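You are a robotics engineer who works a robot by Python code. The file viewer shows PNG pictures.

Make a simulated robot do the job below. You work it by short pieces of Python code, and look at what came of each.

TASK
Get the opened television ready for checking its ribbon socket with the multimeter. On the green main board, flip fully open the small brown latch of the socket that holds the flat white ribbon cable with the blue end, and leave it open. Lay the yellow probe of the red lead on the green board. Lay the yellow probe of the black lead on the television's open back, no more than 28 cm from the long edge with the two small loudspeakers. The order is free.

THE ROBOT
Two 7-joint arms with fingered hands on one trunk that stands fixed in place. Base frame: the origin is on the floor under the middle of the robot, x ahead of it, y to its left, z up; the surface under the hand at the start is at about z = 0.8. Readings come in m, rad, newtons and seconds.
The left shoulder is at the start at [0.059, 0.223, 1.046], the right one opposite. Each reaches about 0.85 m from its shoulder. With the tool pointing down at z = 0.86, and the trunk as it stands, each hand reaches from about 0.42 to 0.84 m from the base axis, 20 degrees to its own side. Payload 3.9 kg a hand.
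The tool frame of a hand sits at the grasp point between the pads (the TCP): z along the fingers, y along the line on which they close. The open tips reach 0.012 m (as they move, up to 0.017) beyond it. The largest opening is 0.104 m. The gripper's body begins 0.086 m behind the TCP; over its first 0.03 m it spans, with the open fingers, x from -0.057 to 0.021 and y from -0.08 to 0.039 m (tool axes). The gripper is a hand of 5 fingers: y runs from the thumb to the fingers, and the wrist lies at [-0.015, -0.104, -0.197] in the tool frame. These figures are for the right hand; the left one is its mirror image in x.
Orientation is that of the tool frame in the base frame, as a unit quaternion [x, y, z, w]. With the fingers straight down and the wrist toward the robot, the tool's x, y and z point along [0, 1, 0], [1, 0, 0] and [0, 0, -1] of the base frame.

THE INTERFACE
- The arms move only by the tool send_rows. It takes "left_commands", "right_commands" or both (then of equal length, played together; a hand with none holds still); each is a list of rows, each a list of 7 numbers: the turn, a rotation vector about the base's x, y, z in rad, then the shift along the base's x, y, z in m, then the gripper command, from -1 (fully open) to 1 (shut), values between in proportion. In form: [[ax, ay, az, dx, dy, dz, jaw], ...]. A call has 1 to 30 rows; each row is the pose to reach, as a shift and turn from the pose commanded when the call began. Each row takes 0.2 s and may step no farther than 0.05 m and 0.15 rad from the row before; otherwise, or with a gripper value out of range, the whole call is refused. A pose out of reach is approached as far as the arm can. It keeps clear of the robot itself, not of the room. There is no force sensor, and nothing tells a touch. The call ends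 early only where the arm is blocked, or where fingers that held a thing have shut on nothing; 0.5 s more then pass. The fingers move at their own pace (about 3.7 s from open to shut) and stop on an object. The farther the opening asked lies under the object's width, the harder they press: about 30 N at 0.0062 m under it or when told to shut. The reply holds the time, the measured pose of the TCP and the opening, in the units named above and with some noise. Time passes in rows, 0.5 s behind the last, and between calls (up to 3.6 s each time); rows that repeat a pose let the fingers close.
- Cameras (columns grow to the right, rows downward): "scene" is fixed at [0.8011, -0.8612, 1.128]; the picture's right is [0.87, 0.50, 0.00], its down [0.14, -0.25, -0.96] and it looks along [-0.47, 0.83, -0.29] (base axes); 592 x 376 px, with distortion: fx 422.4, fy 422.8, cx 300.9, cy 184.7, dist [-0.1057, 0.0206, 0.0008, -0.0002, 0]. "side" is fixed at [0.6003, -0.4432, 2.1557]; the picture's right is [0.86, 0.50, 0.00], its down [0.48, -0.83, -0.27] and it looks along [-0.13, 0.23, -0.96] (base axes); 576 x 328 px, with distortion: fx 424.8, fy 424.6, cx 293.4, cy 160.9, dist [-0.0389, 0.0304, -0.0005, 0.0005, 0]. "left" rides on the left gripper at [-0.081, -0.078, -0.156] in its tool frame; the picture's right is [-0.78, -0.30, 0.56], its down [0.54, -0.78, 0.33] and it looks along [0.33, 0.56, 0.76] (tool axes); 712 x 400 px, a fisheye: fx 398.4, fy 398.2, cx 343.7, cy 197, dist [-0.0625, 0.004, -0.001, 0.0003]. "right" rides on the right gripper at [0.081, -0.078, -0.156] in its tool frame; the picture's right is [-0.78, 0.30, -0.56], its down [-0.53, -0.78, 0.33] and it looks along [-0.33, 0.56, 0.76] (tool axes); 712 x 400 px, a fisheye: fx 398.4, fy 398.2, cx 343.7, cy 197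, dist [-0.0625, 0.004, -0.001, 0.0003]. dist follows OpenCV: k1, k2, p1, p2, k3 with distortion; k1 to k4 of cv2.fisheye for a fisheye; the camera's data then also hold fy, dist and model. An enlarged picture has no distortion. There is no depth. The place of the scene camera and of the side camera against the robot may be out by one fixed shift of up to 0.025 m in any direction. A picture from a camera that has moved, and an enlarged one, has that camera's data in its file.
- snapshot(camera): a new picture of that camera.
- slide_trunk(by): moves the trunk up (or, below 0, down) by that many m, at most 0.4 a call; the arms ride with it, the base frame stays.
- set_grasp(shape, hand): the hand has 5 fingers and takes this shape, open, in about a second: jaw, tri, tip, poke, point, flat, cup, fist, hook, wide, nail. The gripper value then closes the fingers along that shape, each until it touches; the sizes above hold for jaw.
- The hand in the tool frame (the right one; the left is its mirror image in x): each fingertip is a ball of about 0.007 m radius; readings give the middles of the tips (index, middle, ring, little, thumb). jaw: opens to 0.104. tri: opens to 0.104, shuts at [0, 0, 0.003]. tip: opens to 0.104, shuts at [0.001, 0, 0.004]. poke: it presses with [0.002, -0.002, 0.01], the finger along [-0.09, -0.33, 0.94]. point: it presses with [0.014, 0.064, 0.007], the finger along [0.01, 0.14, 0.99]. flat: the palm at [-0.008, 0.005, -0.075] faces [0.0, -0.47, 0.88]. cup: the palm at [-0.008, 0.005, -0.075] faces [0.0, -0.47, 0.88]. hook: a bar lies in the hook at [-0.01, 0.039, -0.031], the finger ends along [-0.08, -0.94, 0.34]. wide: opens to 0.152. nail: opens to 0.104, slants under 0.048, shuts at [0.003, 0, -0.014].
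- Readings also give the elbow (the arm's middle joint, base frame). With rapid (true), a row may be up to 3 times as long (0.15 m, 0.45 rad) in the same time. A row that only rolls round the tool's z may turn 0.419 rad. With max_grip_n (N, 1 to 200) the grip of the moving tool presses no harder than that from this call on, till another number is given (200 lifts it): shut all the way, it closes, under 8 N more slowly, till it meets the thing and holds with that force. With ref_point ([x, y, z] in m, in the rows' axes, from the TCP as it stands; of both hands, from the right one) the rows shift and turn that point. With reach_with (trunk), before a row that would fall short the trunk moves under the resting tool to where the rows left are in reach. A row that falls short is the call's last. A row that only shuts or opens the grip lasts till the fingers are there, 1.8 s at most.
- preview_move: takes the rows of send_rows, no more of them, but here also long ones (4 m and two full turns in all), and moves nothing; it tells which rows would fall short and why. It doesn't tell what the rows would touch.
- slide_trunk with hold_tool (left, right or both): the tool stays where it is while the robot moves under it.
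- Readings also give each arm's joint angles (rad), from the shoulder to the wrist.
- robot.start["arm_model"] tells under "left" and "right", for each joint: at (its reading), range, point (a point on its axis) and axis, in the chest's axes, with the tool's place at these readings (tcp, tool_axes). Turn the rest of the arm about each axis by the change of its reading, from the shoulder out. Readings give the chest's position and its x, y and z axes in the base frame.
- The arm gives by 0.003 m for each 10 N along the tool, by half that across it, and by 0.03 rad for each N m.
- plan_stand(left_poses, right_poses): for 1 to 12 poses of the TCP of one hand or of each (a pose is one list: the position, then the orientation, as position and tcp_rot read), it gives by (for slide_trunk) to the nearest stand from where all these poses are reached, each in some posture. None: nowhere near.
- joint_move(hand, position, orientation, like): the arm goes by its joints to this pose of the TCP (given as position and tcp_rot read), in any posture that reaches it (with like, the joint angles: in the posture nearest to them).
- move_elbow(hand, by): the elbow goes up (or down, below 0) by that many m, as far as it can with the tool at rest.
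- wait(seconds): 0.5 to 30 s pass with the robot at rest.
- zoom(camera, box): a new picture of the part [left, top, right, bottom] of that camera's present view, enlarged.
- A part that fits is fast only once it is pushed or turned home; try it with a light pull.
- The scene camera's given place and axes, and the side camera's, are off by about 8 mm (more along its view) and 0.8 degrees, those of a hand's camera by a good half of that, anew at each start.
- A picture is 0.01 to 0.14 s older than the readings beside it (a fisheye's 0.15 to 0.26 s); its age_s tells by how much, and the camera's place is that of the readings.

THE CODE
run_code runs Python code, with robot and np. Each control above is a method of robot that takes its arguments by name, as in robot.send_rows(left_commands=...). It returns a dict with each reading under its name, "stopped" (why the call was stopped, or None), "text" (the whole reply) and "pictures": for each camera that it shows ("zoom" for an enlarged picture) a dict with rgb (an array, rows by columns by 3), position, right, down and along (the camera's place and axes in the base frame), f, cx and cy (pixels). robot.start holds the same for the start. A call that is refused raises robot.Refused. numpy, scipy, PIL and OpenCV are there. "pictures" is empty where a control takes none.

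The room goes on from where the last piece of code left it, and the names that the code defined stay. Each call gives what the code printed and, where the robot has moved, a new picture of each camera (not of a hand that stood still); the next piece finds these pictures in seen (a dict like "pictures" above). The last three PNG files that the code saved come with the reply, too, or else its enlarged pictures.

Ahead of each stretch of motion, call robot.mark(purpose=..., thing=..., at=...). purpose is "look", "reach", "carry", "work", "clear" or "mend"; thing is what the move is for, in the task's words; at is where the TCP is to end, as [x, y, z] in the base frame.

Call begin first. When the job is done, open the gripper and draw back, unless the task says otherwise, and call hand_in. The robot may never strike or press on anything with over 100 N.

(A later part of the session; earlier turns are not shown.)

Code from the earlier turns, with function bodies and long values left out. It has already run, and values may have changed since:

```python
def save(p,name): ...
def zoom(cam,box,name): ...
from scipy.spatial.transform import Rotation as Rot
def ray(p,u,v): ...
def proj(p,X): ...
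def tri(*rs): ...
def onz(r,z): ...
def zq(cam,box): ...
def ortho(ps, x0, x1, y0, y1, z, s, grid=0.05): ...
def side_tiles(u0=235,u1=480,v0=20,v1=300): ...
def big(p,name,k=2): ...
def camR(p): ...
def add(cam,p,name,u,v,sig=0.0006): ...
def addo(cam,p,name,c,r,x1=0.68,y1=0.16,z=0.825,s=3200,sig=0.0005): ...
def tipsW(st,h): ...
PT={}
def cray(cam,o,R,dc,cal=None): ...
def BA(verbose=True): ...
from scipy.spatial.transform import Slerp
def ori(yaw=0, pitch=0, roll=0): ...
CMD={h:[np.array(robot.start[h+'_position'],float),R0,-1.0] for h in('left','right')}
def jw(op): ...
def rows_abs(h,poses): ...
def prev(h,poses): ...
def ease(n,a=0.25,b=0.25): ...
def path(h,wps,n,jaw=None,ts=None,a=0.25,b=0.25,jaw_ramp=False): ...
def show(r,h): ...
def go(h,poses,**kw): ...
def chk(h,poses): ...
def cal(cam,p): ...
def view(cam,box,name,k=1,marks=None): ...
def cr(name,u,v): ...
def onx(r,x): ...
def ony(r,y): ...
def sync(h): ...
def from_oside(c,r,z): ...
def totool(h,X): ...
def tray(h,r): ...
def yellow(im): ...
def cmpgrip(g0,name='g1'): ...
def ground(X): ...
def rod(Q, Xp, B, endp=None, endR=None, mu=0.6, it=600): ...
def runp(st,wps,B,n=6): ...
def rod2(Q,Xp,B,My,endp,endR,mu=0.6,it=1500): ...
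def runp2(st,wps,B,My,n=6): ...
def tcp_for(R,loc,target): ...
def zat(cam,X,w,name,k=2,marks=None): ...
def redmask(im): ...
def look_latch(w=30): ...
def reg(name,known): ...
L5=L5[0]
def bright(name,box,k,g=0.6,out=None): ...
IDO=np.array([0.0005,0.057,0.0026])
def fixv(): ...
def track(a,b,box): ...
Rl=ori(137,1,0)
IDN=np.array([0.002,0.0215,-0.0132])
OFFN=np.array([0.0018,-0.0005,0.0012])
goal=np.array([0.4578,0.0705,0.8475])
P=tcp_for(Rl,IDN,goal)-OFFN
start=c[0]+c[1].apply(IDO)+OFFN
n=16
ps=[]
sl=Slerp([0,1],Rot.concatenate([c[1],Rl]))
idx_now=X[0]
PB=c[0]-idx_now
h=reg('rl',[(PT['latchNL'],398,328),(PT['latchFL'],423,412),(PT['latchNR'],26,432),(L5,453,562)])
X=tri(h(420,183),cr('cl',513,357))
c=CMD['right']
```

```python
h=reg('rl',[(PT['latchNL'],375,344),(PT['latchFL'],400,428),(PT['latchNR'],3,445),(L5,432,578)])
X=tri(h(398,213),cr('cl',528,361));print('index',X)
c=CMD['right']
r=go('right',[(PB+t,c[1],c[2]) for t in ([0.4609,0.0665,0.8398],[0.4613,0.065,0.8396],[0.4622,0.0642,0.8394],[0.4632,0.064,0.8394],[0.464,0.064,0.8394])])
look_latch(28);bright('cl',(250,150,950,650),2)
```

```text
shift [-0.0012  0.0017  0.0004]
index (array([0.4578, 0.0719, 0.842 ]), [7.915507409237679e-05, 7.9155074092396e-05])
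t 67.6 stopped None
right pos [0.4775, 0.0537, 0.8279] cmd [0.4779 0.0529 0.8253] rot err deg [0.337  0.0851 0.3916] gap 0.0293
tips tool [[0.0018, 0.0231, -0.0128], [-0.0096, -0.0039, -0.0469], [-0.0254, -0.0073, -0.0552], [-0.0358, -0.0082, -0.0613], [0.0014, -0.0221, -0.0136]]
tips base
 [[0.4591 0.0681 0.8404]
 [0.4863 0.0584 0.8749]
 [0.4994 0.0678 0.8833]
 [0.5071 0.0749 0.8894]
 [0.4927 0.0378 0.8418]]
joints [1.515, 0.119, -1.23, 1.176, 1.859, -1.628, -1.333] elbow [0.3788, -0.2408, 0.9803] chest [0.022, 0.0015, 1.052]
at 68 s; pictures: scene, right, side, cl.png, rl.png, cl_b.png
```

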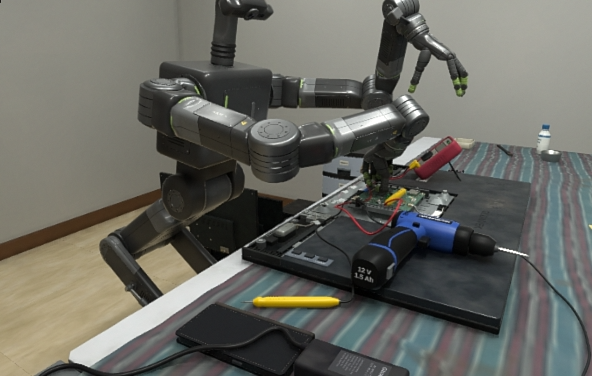

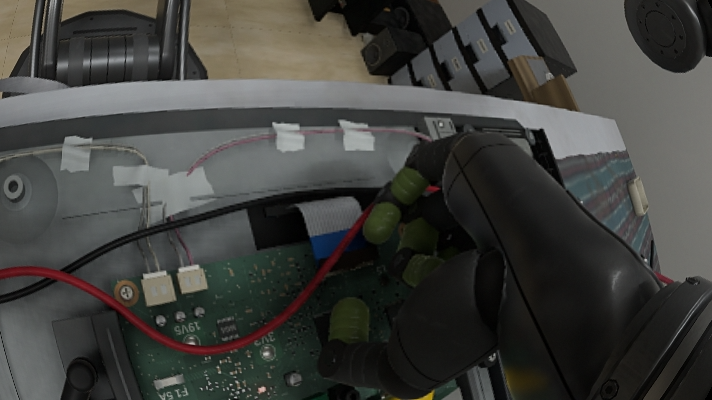

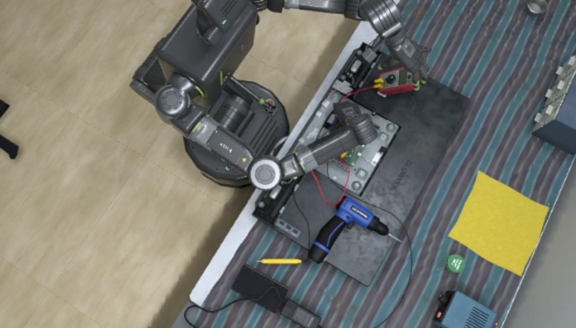

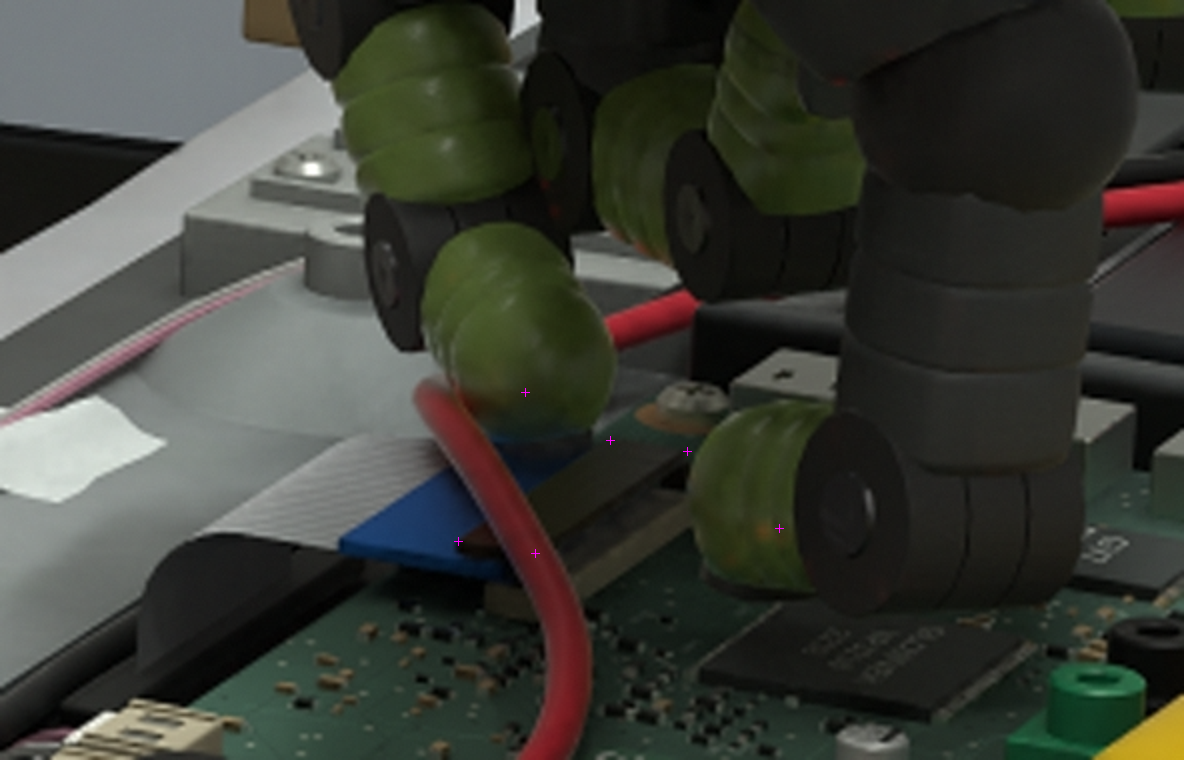

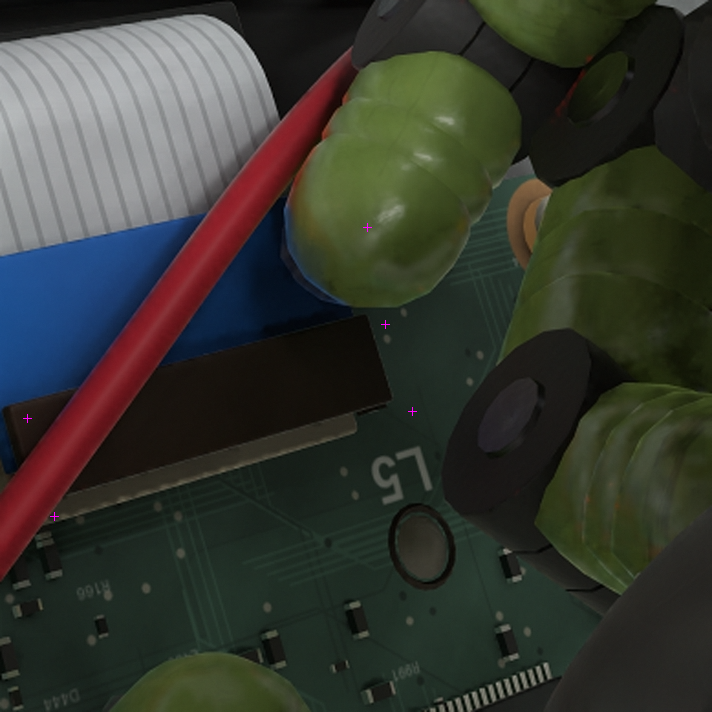

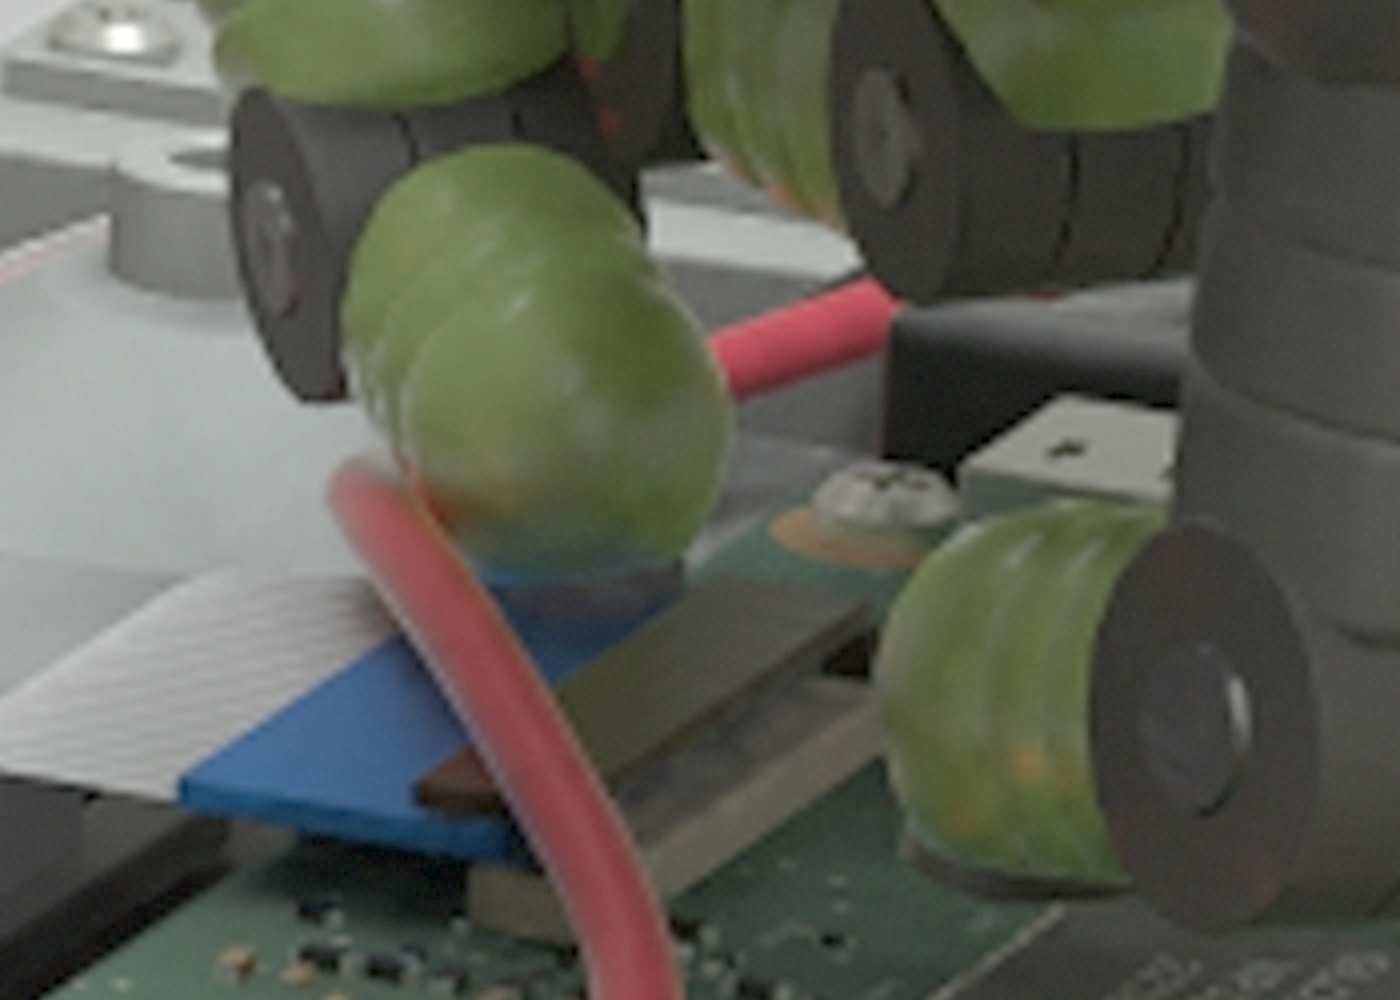

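```python
h=reg('rl',[(PT['latchNL'],367,315),(PT['latchFL'],392,398),(PT['latchNR'],4,408),(L5,421,546)])
X=tri(h(380,213),cr('cl',534,369));print('index',X)
c=CMD['right']
r=go('right',[(PB+t,c[1],c[2]) for t in ([0.4650,0.0638,0.8394],[0.4660,0.0636,0.8396],[0.4662,0.0636,0.841],[0.4662,0.0636,0.8425],[0.4662,0.0636,0.844])])
look_latch(28);bright('cl',(250,150,950,650),2)
```

```text
shift [0.0011 0.0012 0.0005]
index (array([0.4594, 0.0698, 0.8421]), [0.00017543631240456636, 0.00017543631240451014])
t 69.2 stopped None
right pos [0.4778, 0.0536, 0.8286] cmd [0.4801 0.0525 0.8299] rot err deg [-0.0269  0.0551  0.7965] gap 0.0285
tips tool [[0.0022, 0.0217, -0.0117], [-0.0096, -0.0039, -0.0469], [-0.0254, -0.0073, -0.0552], [-0.0358, -0.0082, -0.0613], [0.0014, -0.0221, -0.0136]]
tips base
 [[0.4601 0.0667 0.8399]
 [0.4866 0.0587 0.8756]
 [0.4996 0.0682 0.8839]
 [0.5072 0.0754 0.89  ]
 [0.4931 0.0379 0.8426]]
joints [1.518, 0.115, -1.23, 1.171, 1.859, -1.635, -1.335] elbow [0.3785, -0.2438, 0.9784] chest [0.0221, 0.0016, 1.052]
at 69 s; pictures: scene, side, cl.png, rl.png, cl_b.png
```

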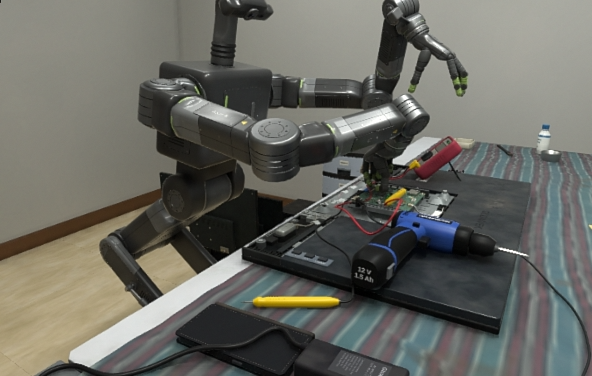

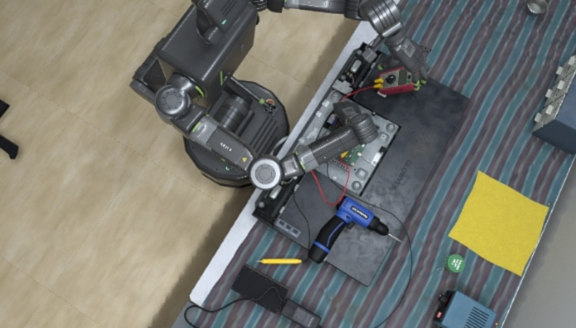

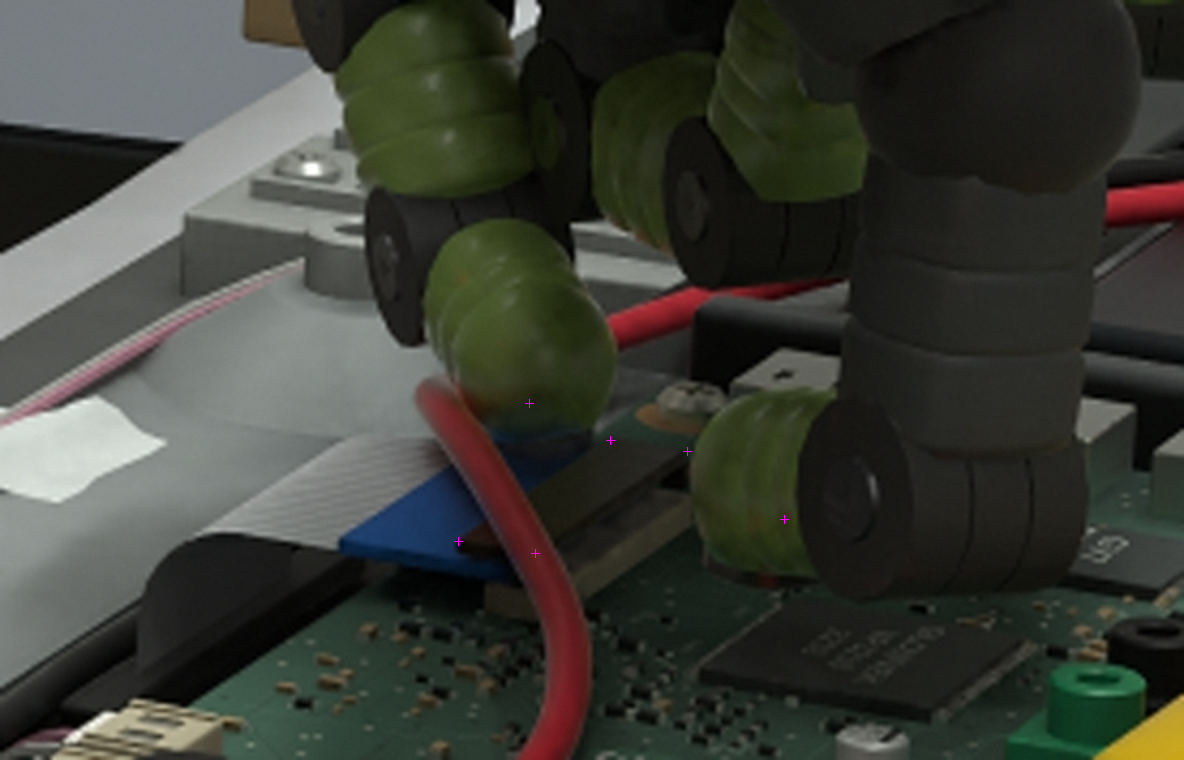

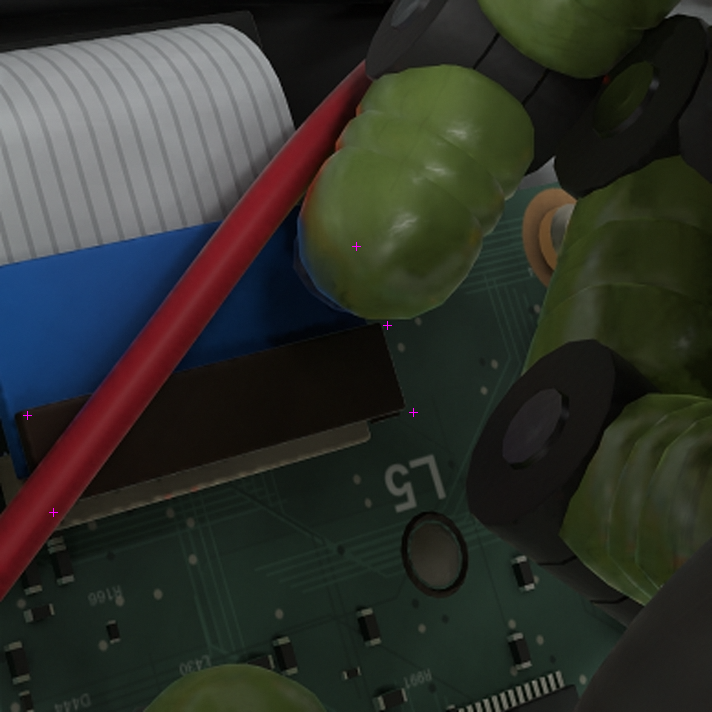

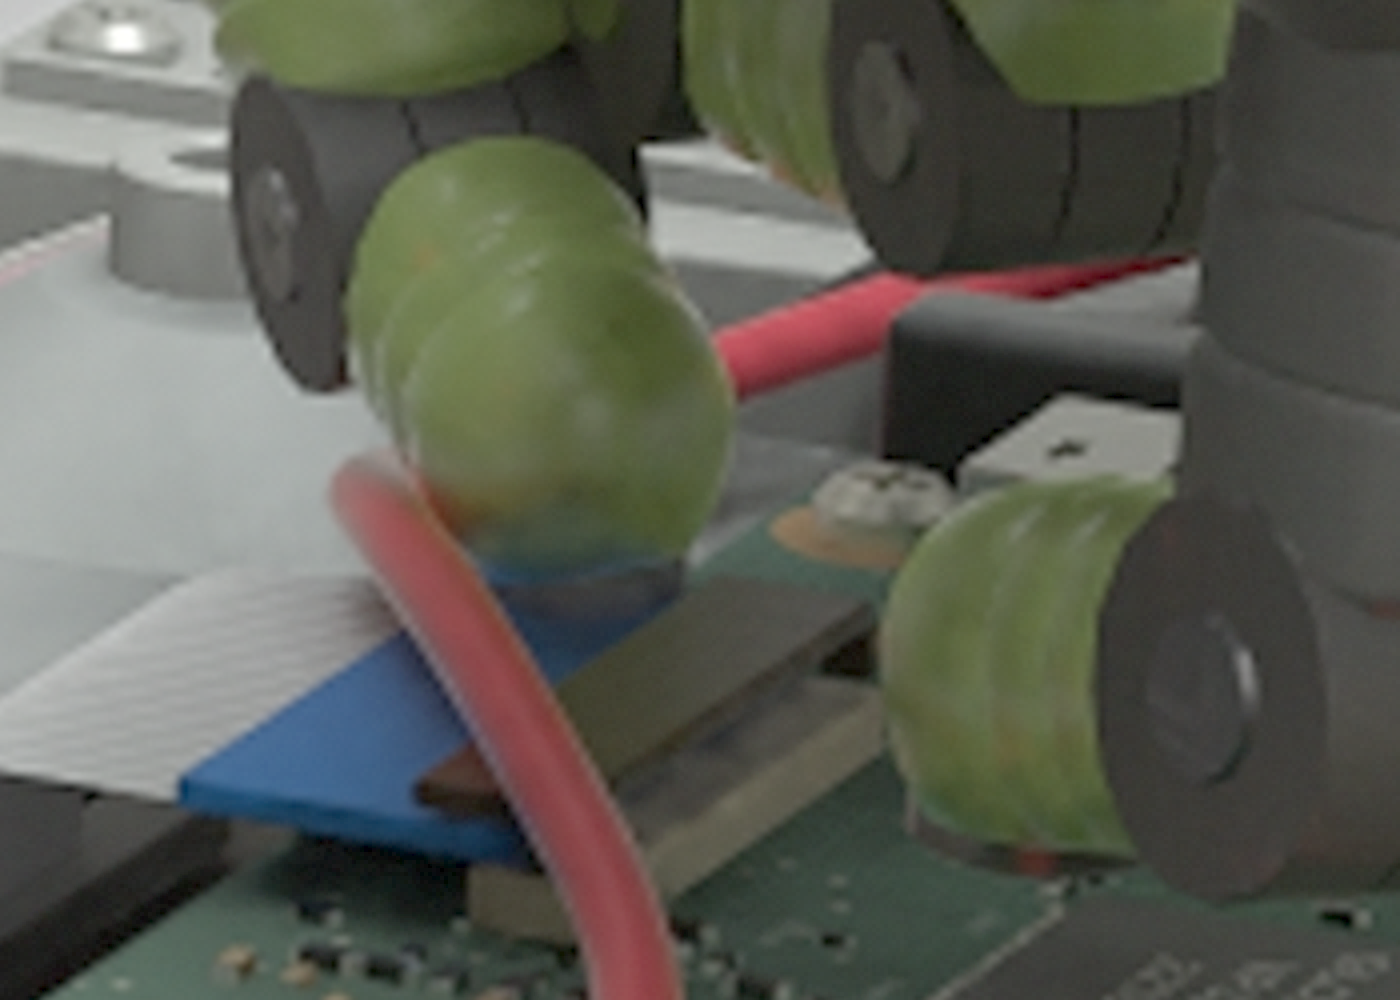

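```python
c=CMD['right']
r=go('right',[(PB+t,c[1],c[2]) for t in ([0.4662,0.0638,0.8452],)])
look_latch(28);bright('cl',(250,150,950,650),2)
```

```text
t 70.6 stopped None
right pos [0.4808, 0.0528, 0.8316] cmd [0.4801 0.0527 0.8311] rot err deg [ 0.0679 -0.158   0.2864] gap 0.0274
tips tool [[0.0022, 0.0209, -0.0137], [-0.0096, -0.0039, -0.0469], [-0.0254, -0.0073, -0.0552], [-0.0358, -0.0082, -0.0613], [0.0014, -0.0221, -0.0136]]
tips base
 [[0.4637 0.0655 0.8449]
 [0.4894 0.0577 0.8786]
 [0.5025 0.0671 0.887 ]
 [0.5102 0.0742 0.8931]
 [0.4959 0.0369 0.8456]]
joints [1.522, 0.117, -1.229, 1.173, 1.855, -1.634, -1.33] elbow [0.381, -0.2406, 0.9796] chest [0.0237, 0.0023, 1.0519]
at 71 s; pictures: scene, side, cl.png, rl.png, cl_b.png
```

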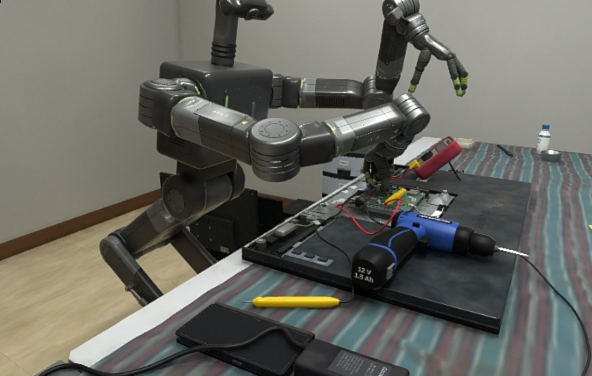

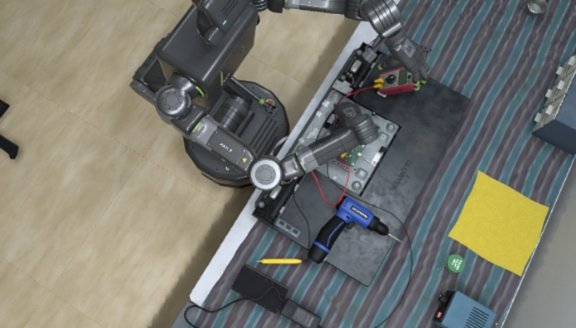

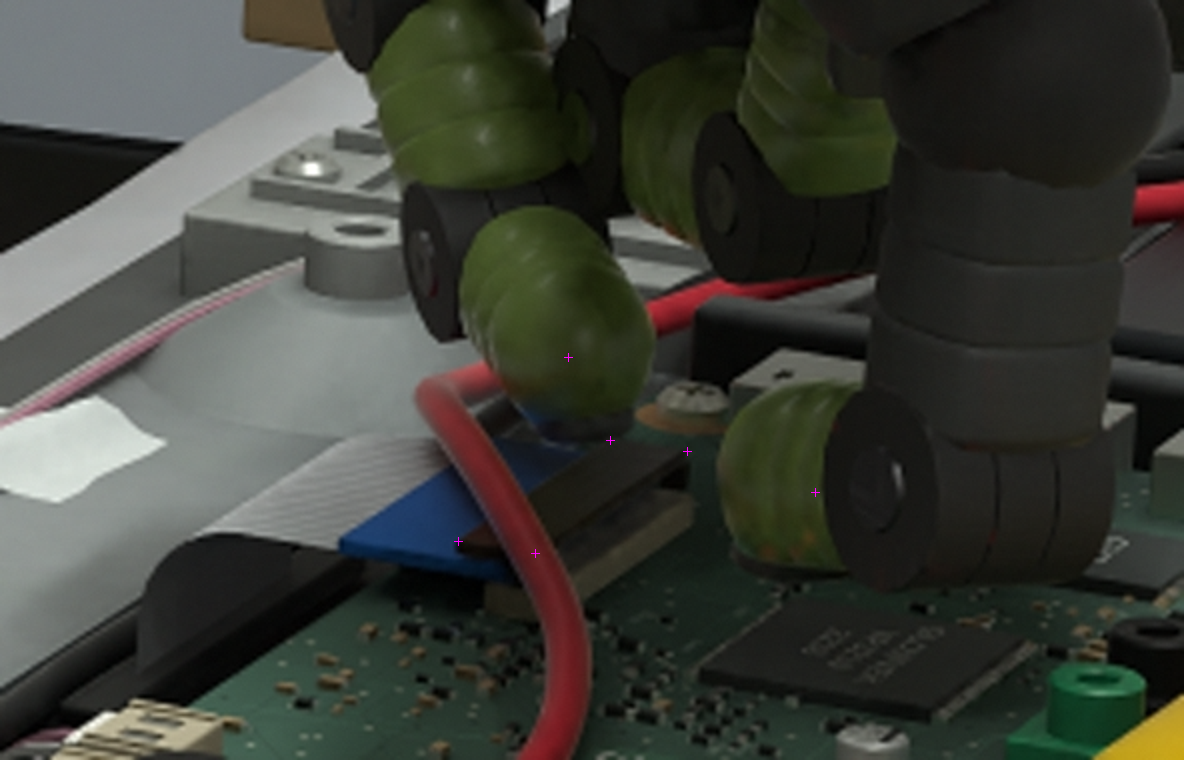

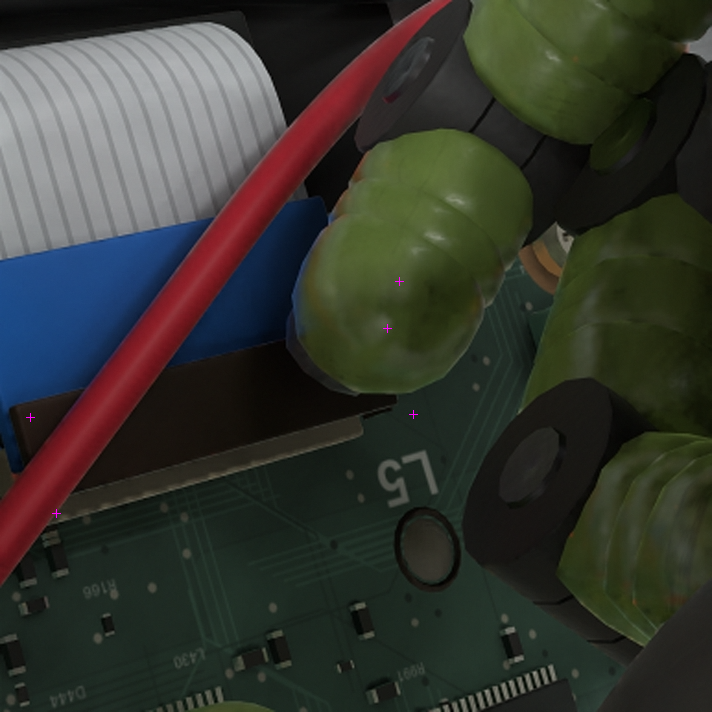

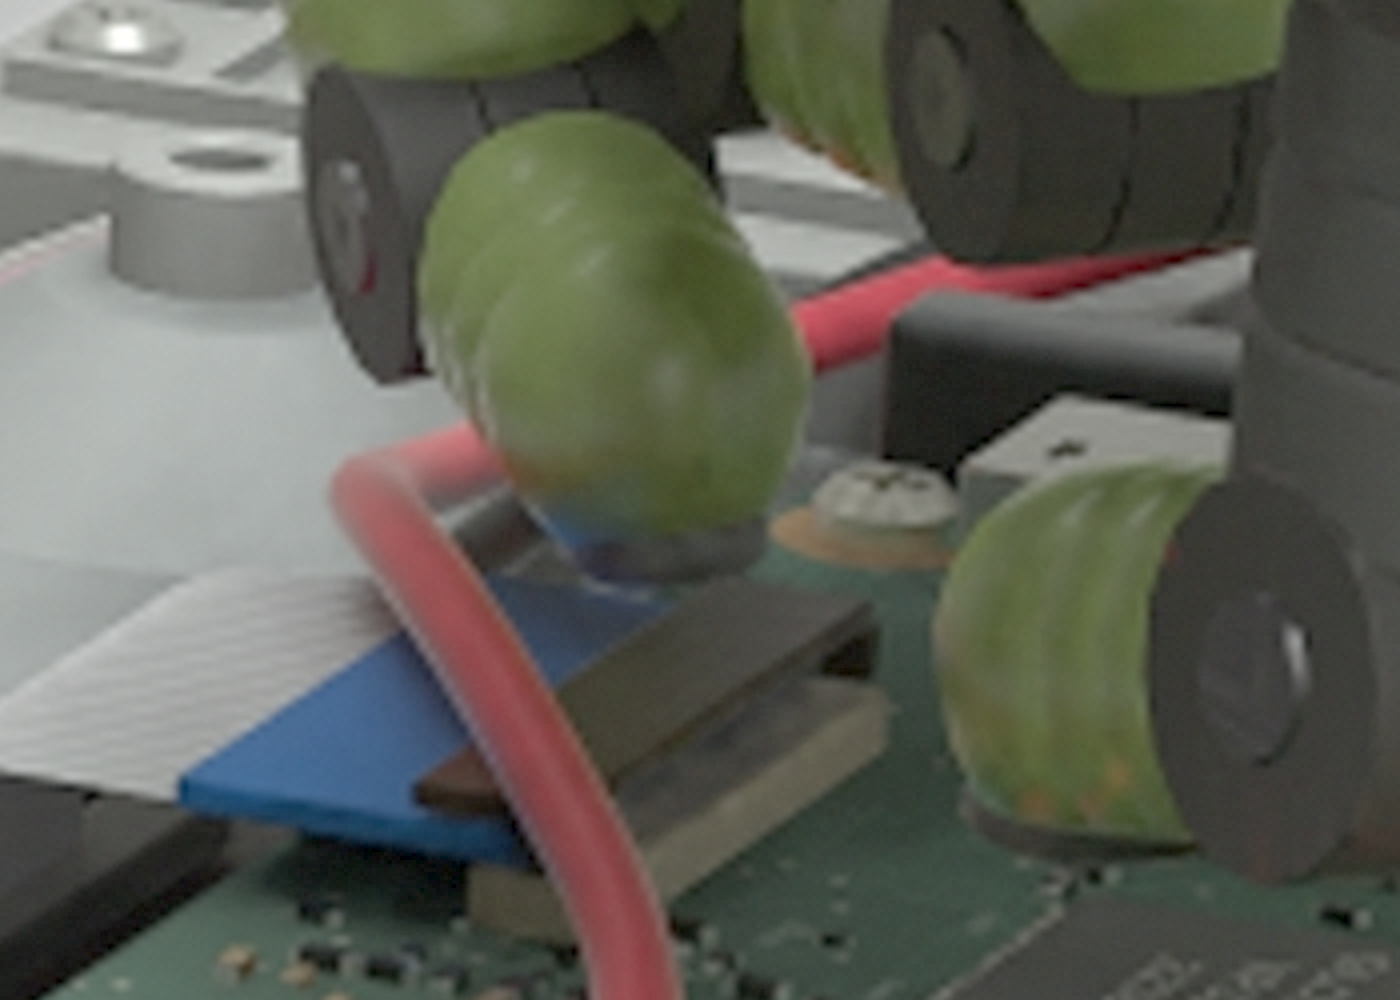

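```python
h=reg('rl',[(PT['latchFL'],398,402),(PT['latchNR'],11,408),(L5,428,549)])
X=tri(h(393,298),cr('cl',573,350));print('index',X)
c=CMD['right']
r=go('right',[(PB+t,c[1],c[2]) for t in ([0.4625,0.0655,0.8452],[0.4588,0.0675,0.8448],[0.4582,0.0678,0.8428],[0.4585,0.0676,0.8408],[0.4605,0.065,0.8402],[0.4628,0.063,0.8402],[0.4648,0.0625,0.8402],[0.4658,0.0625,0.8405])])
look_latch(28);bright('cl',(250,150,950,650),2)
```

```text
shift [0.0009 0.0012 0.    ]
index (array([0.4653, 0.0641, 0.8463]), [0.0006290295463972235, 0.0006290295463971638])
t 72.5 stopped None
right pos [0.478, 0.0526, 0.8277] cmd [0.4797 0.0514 0.8264] rot err deg [0.0799 0.0993 0.5409] gap 0.029
tips tool [[0.0021, 0.023, -0.0136], [-0.0096, -0.0039, -0.0469], [-0.0254, -0.0073, -0.0552], [-0.0358, -0.0082, -0.0613], [0.0014, -0.0221, -0.0136]]
tips base
 [[0.4595 0.0667 0.8409]
 [0.4868 0.0575 0.8747]
 [0.4999 0.067  0.883 ]
 [0.5075 0.0741 0.8891]
 [0.4932 0.0368 0.8416]]
joints [1.511, 0.119, -1.225, 1.176, 1.852, -1.635, -1.333] elbow [0.3787, -0.2431, 0.9784] chest [0.0211, 0.0012, 1.0521]
at 73 s; pictures: scene, side, cl.png, rl.png, cl_b.png
```

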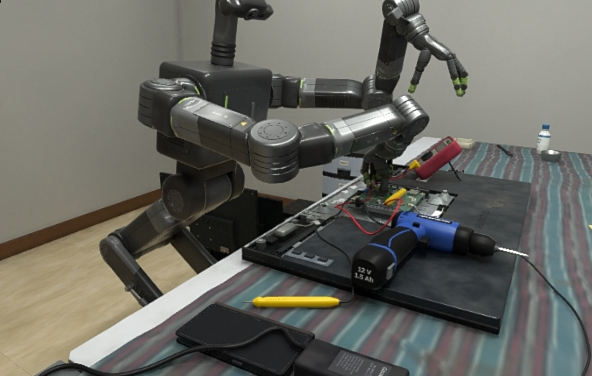

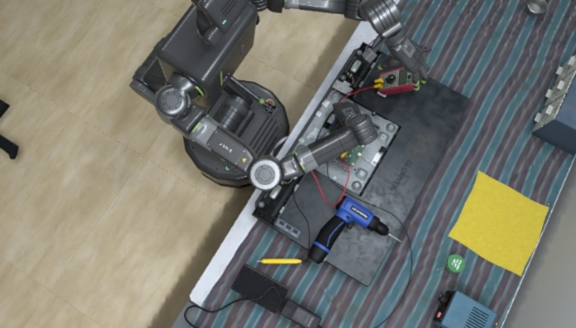

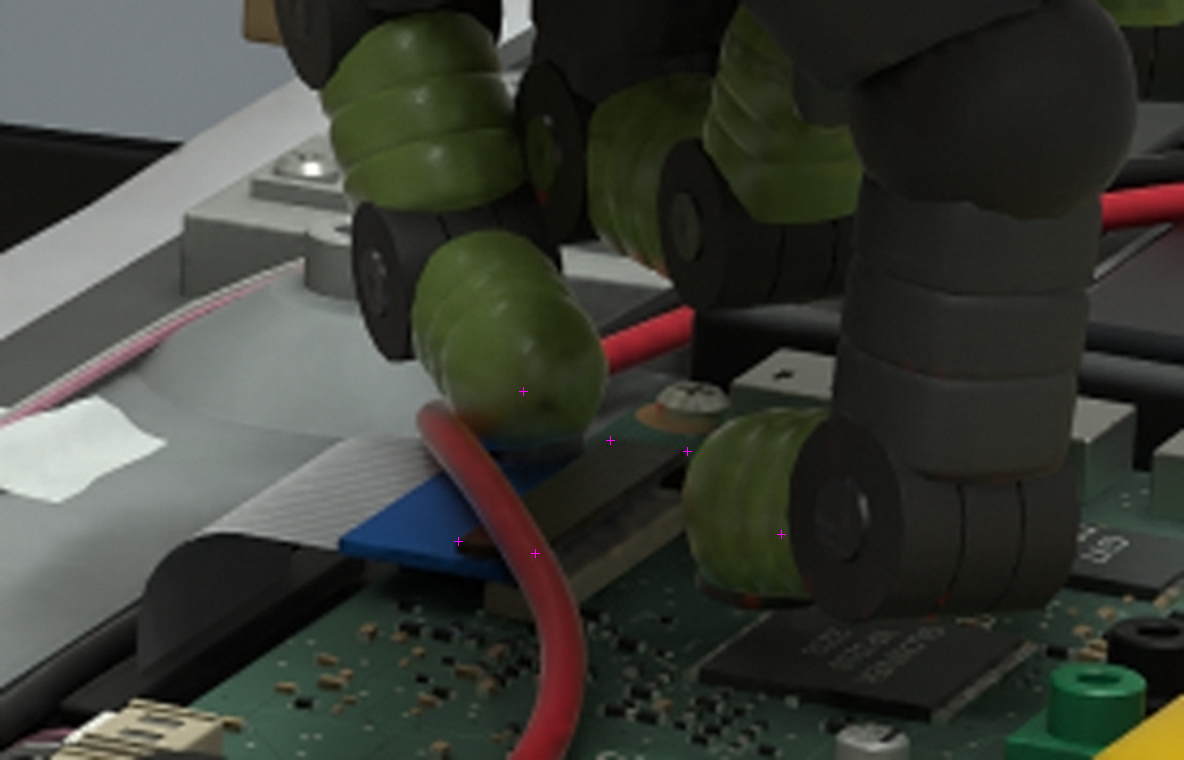

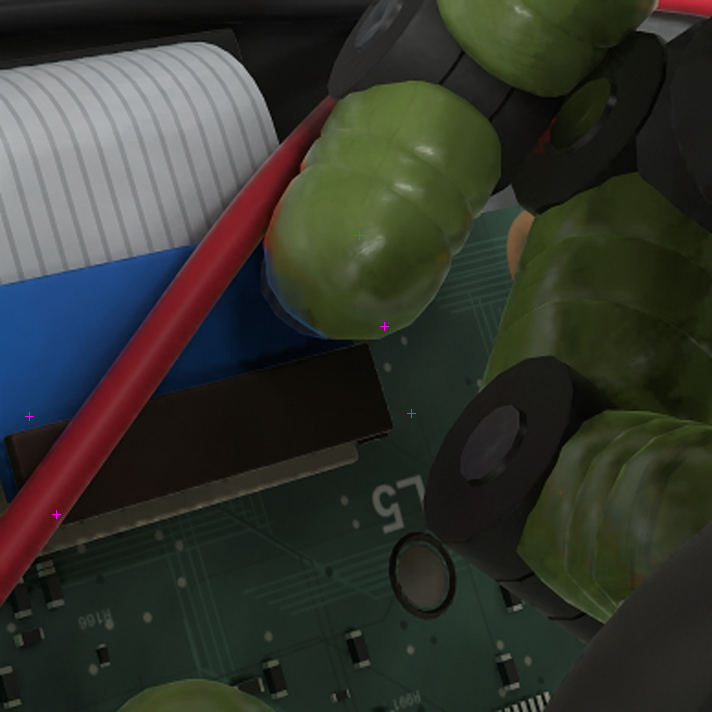

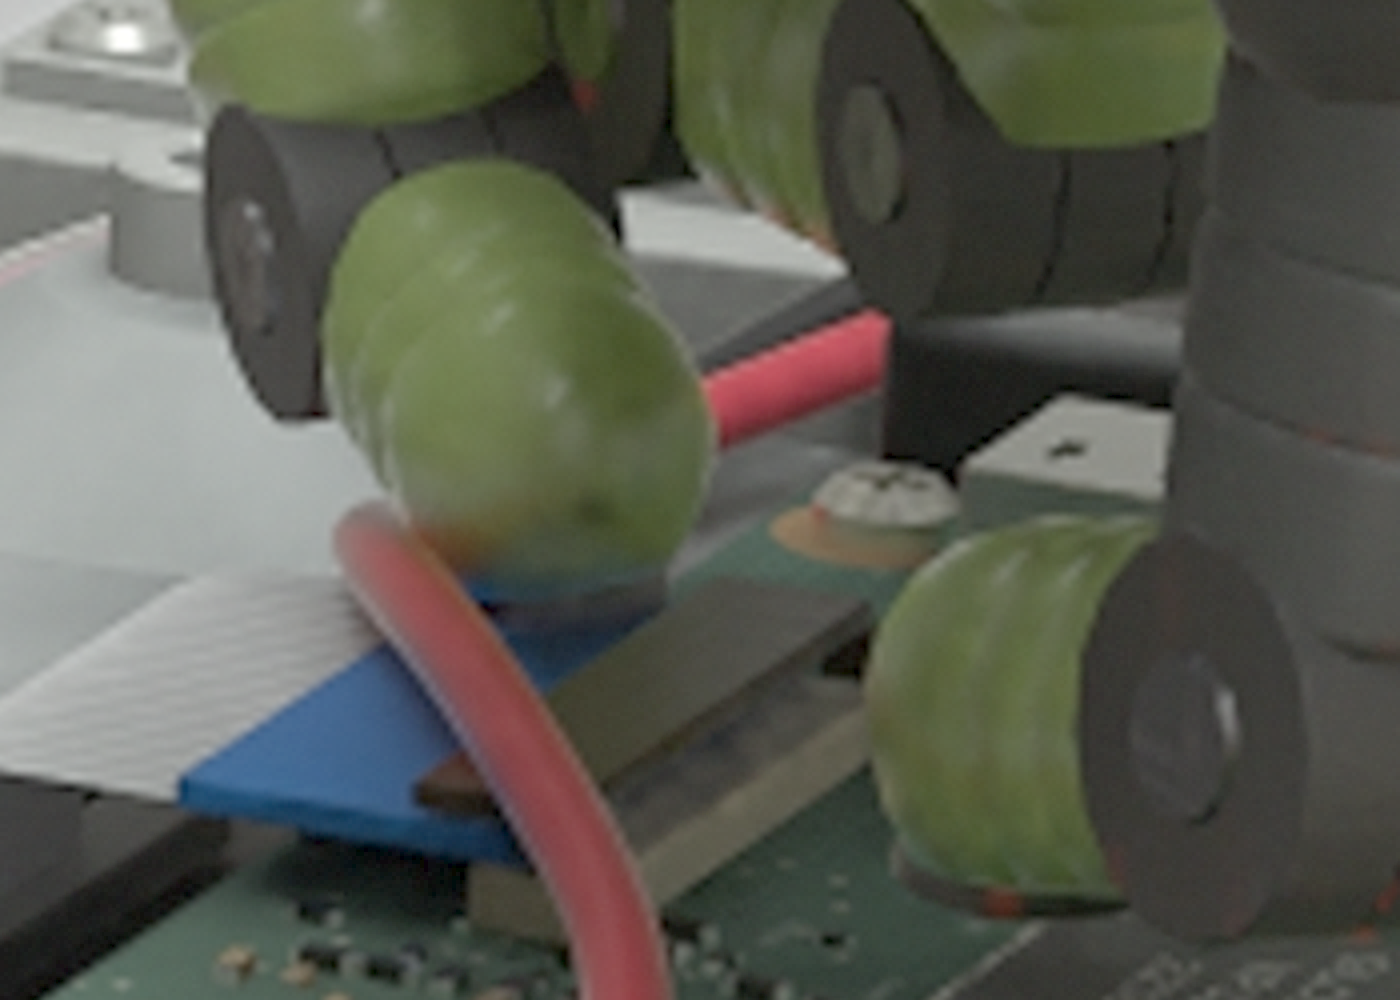

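```python
h=reg('rl',[(PT['latchNL'],368,344),(PT['latchFL'],393,427),(PT['latchNR'],6,437),(L5,423,576)])
X=tri(h(359,245),cr('cl',524,377));print('index',X)
c=CMD['right']
r=go('right',[(PB+t,c[1],c[2]) for t in ([0.4672,0.0630,0.8478],[0.4688,0.0630,0.8472])])
look_latch(28);bright('cl',(250,150,950,650),2)
```

```text
shift [-0.0009  0.0019  0.0004]
index (array([0.4592, 0.0678, 0.8419]), [0.0001244687040974443, 0.00012446870409742045])
t 74.1 stopped None
right pos [0.4847, 0.0525, 0.8321] cmd [0.4827 0.0519 0.8331] rot err deg [-0.0358 -0.2041  0.1351] gap 0.0271
tips tool [[0.0023, 0.0208, -0.013], [-0.0096, -0.0039, -0.0469], [-0.0254, -0.0073, -0.0552], [-0.0358, -0.0082, -0.0613], [0.0014, -0.0221, -0.0136]]
tips base
 [[0.4677 0.0651 0.8447]
 [0.4933 0.0575 0.8791]
 [0.5064 0.0668 0.8875]
 [0.5141 0.0739 0.8936]
 [0.4997 0.0366 0.8461]]
joints [1.524, 0.112, -1.22, 1.152, 1.85, -1.644, -1.342] elbow [0.3791, -0.2398, 0.9804] chest [0.0235, 0.0009, 1.0522]
at 74 s; pictures: scene, right, side, cl.png, rl.png, cl_b.png
```

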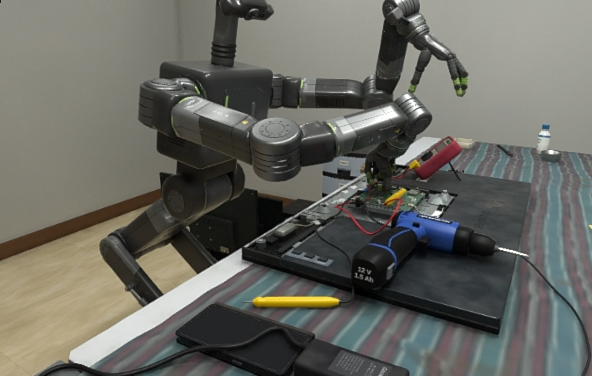

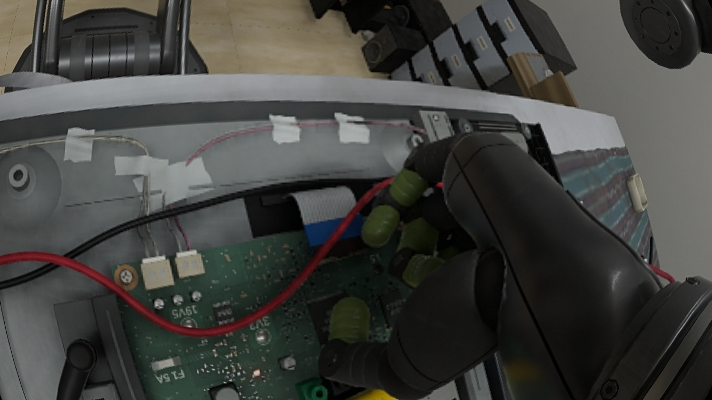

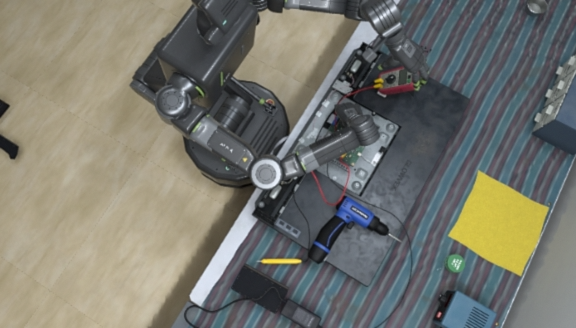

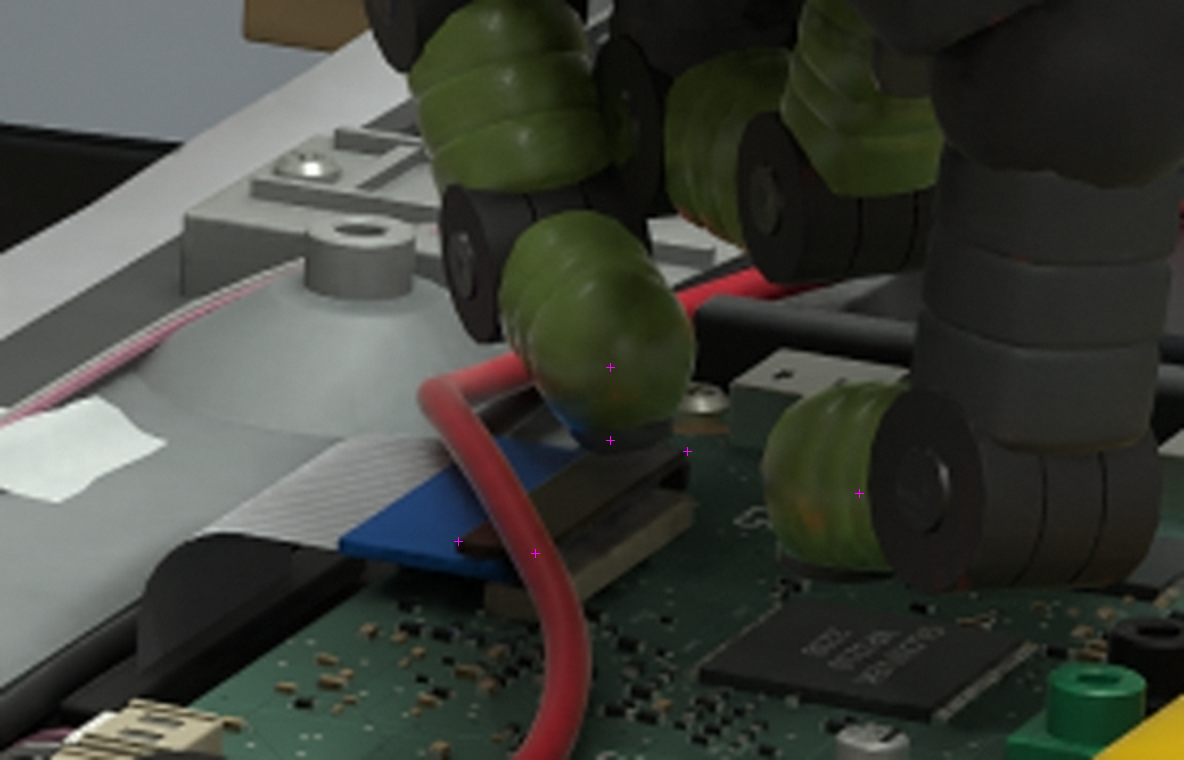

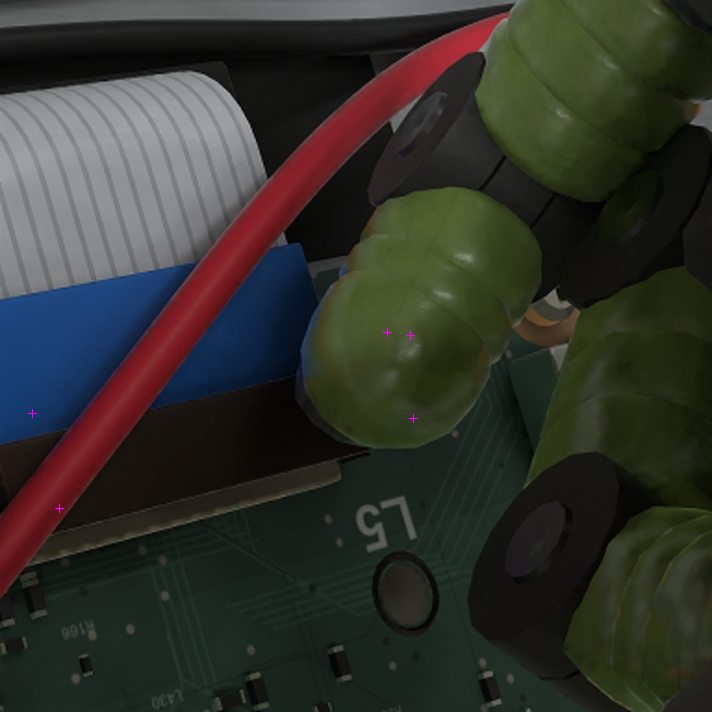

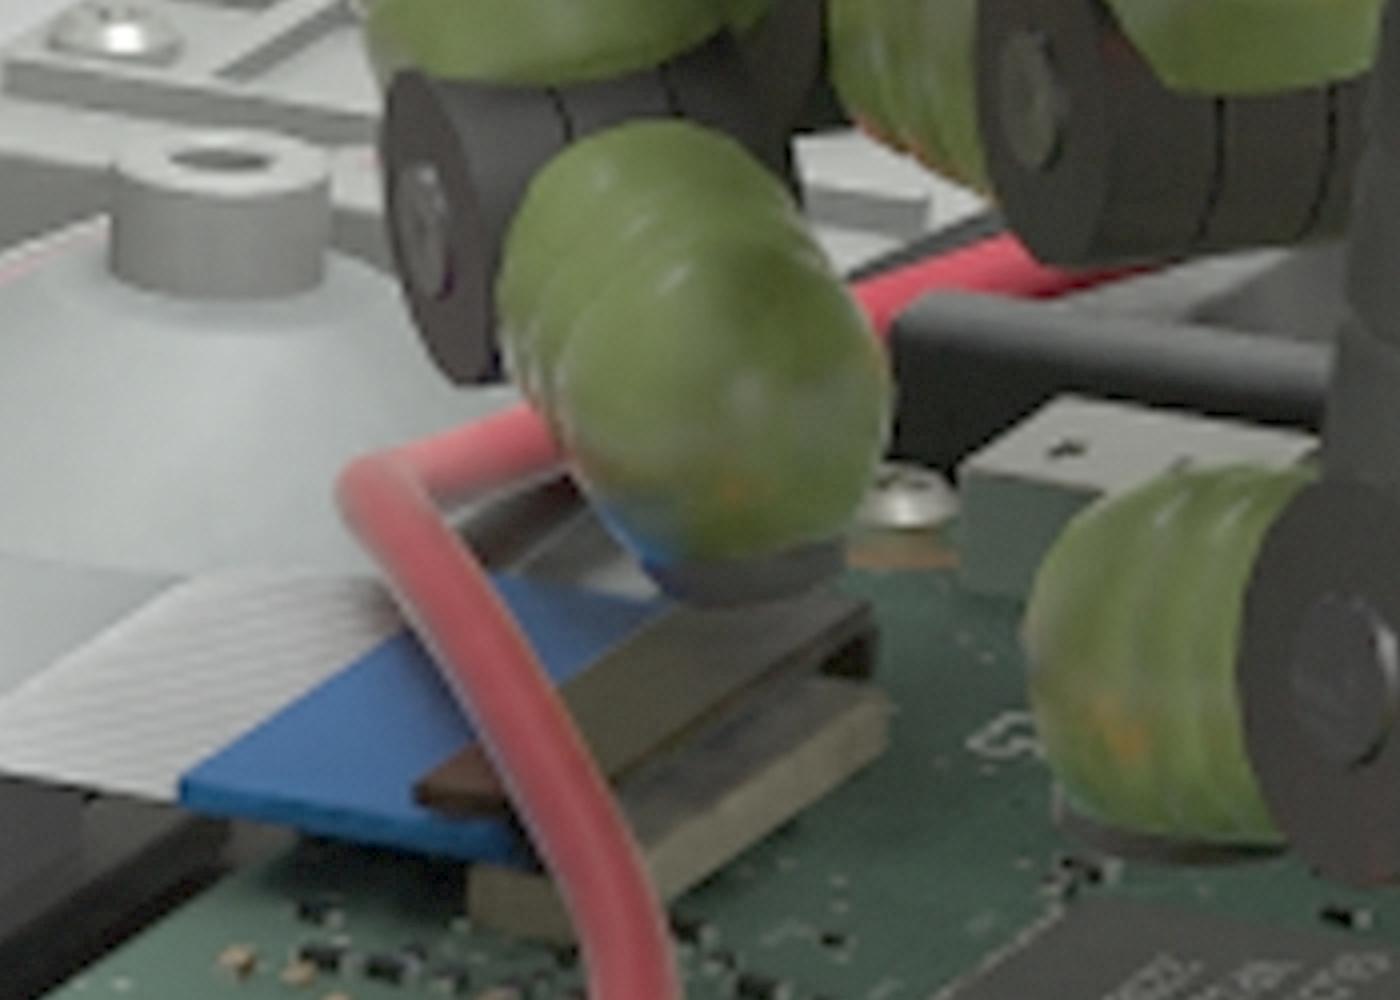

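```python
q=zat('right',[0.485,0.05,0.84],150,'r14',1);zat('scene',[0.495,0.04,0.845],30,'c20',2);
```

```text
at 74 s; pictures: r14.png, c20.png
```

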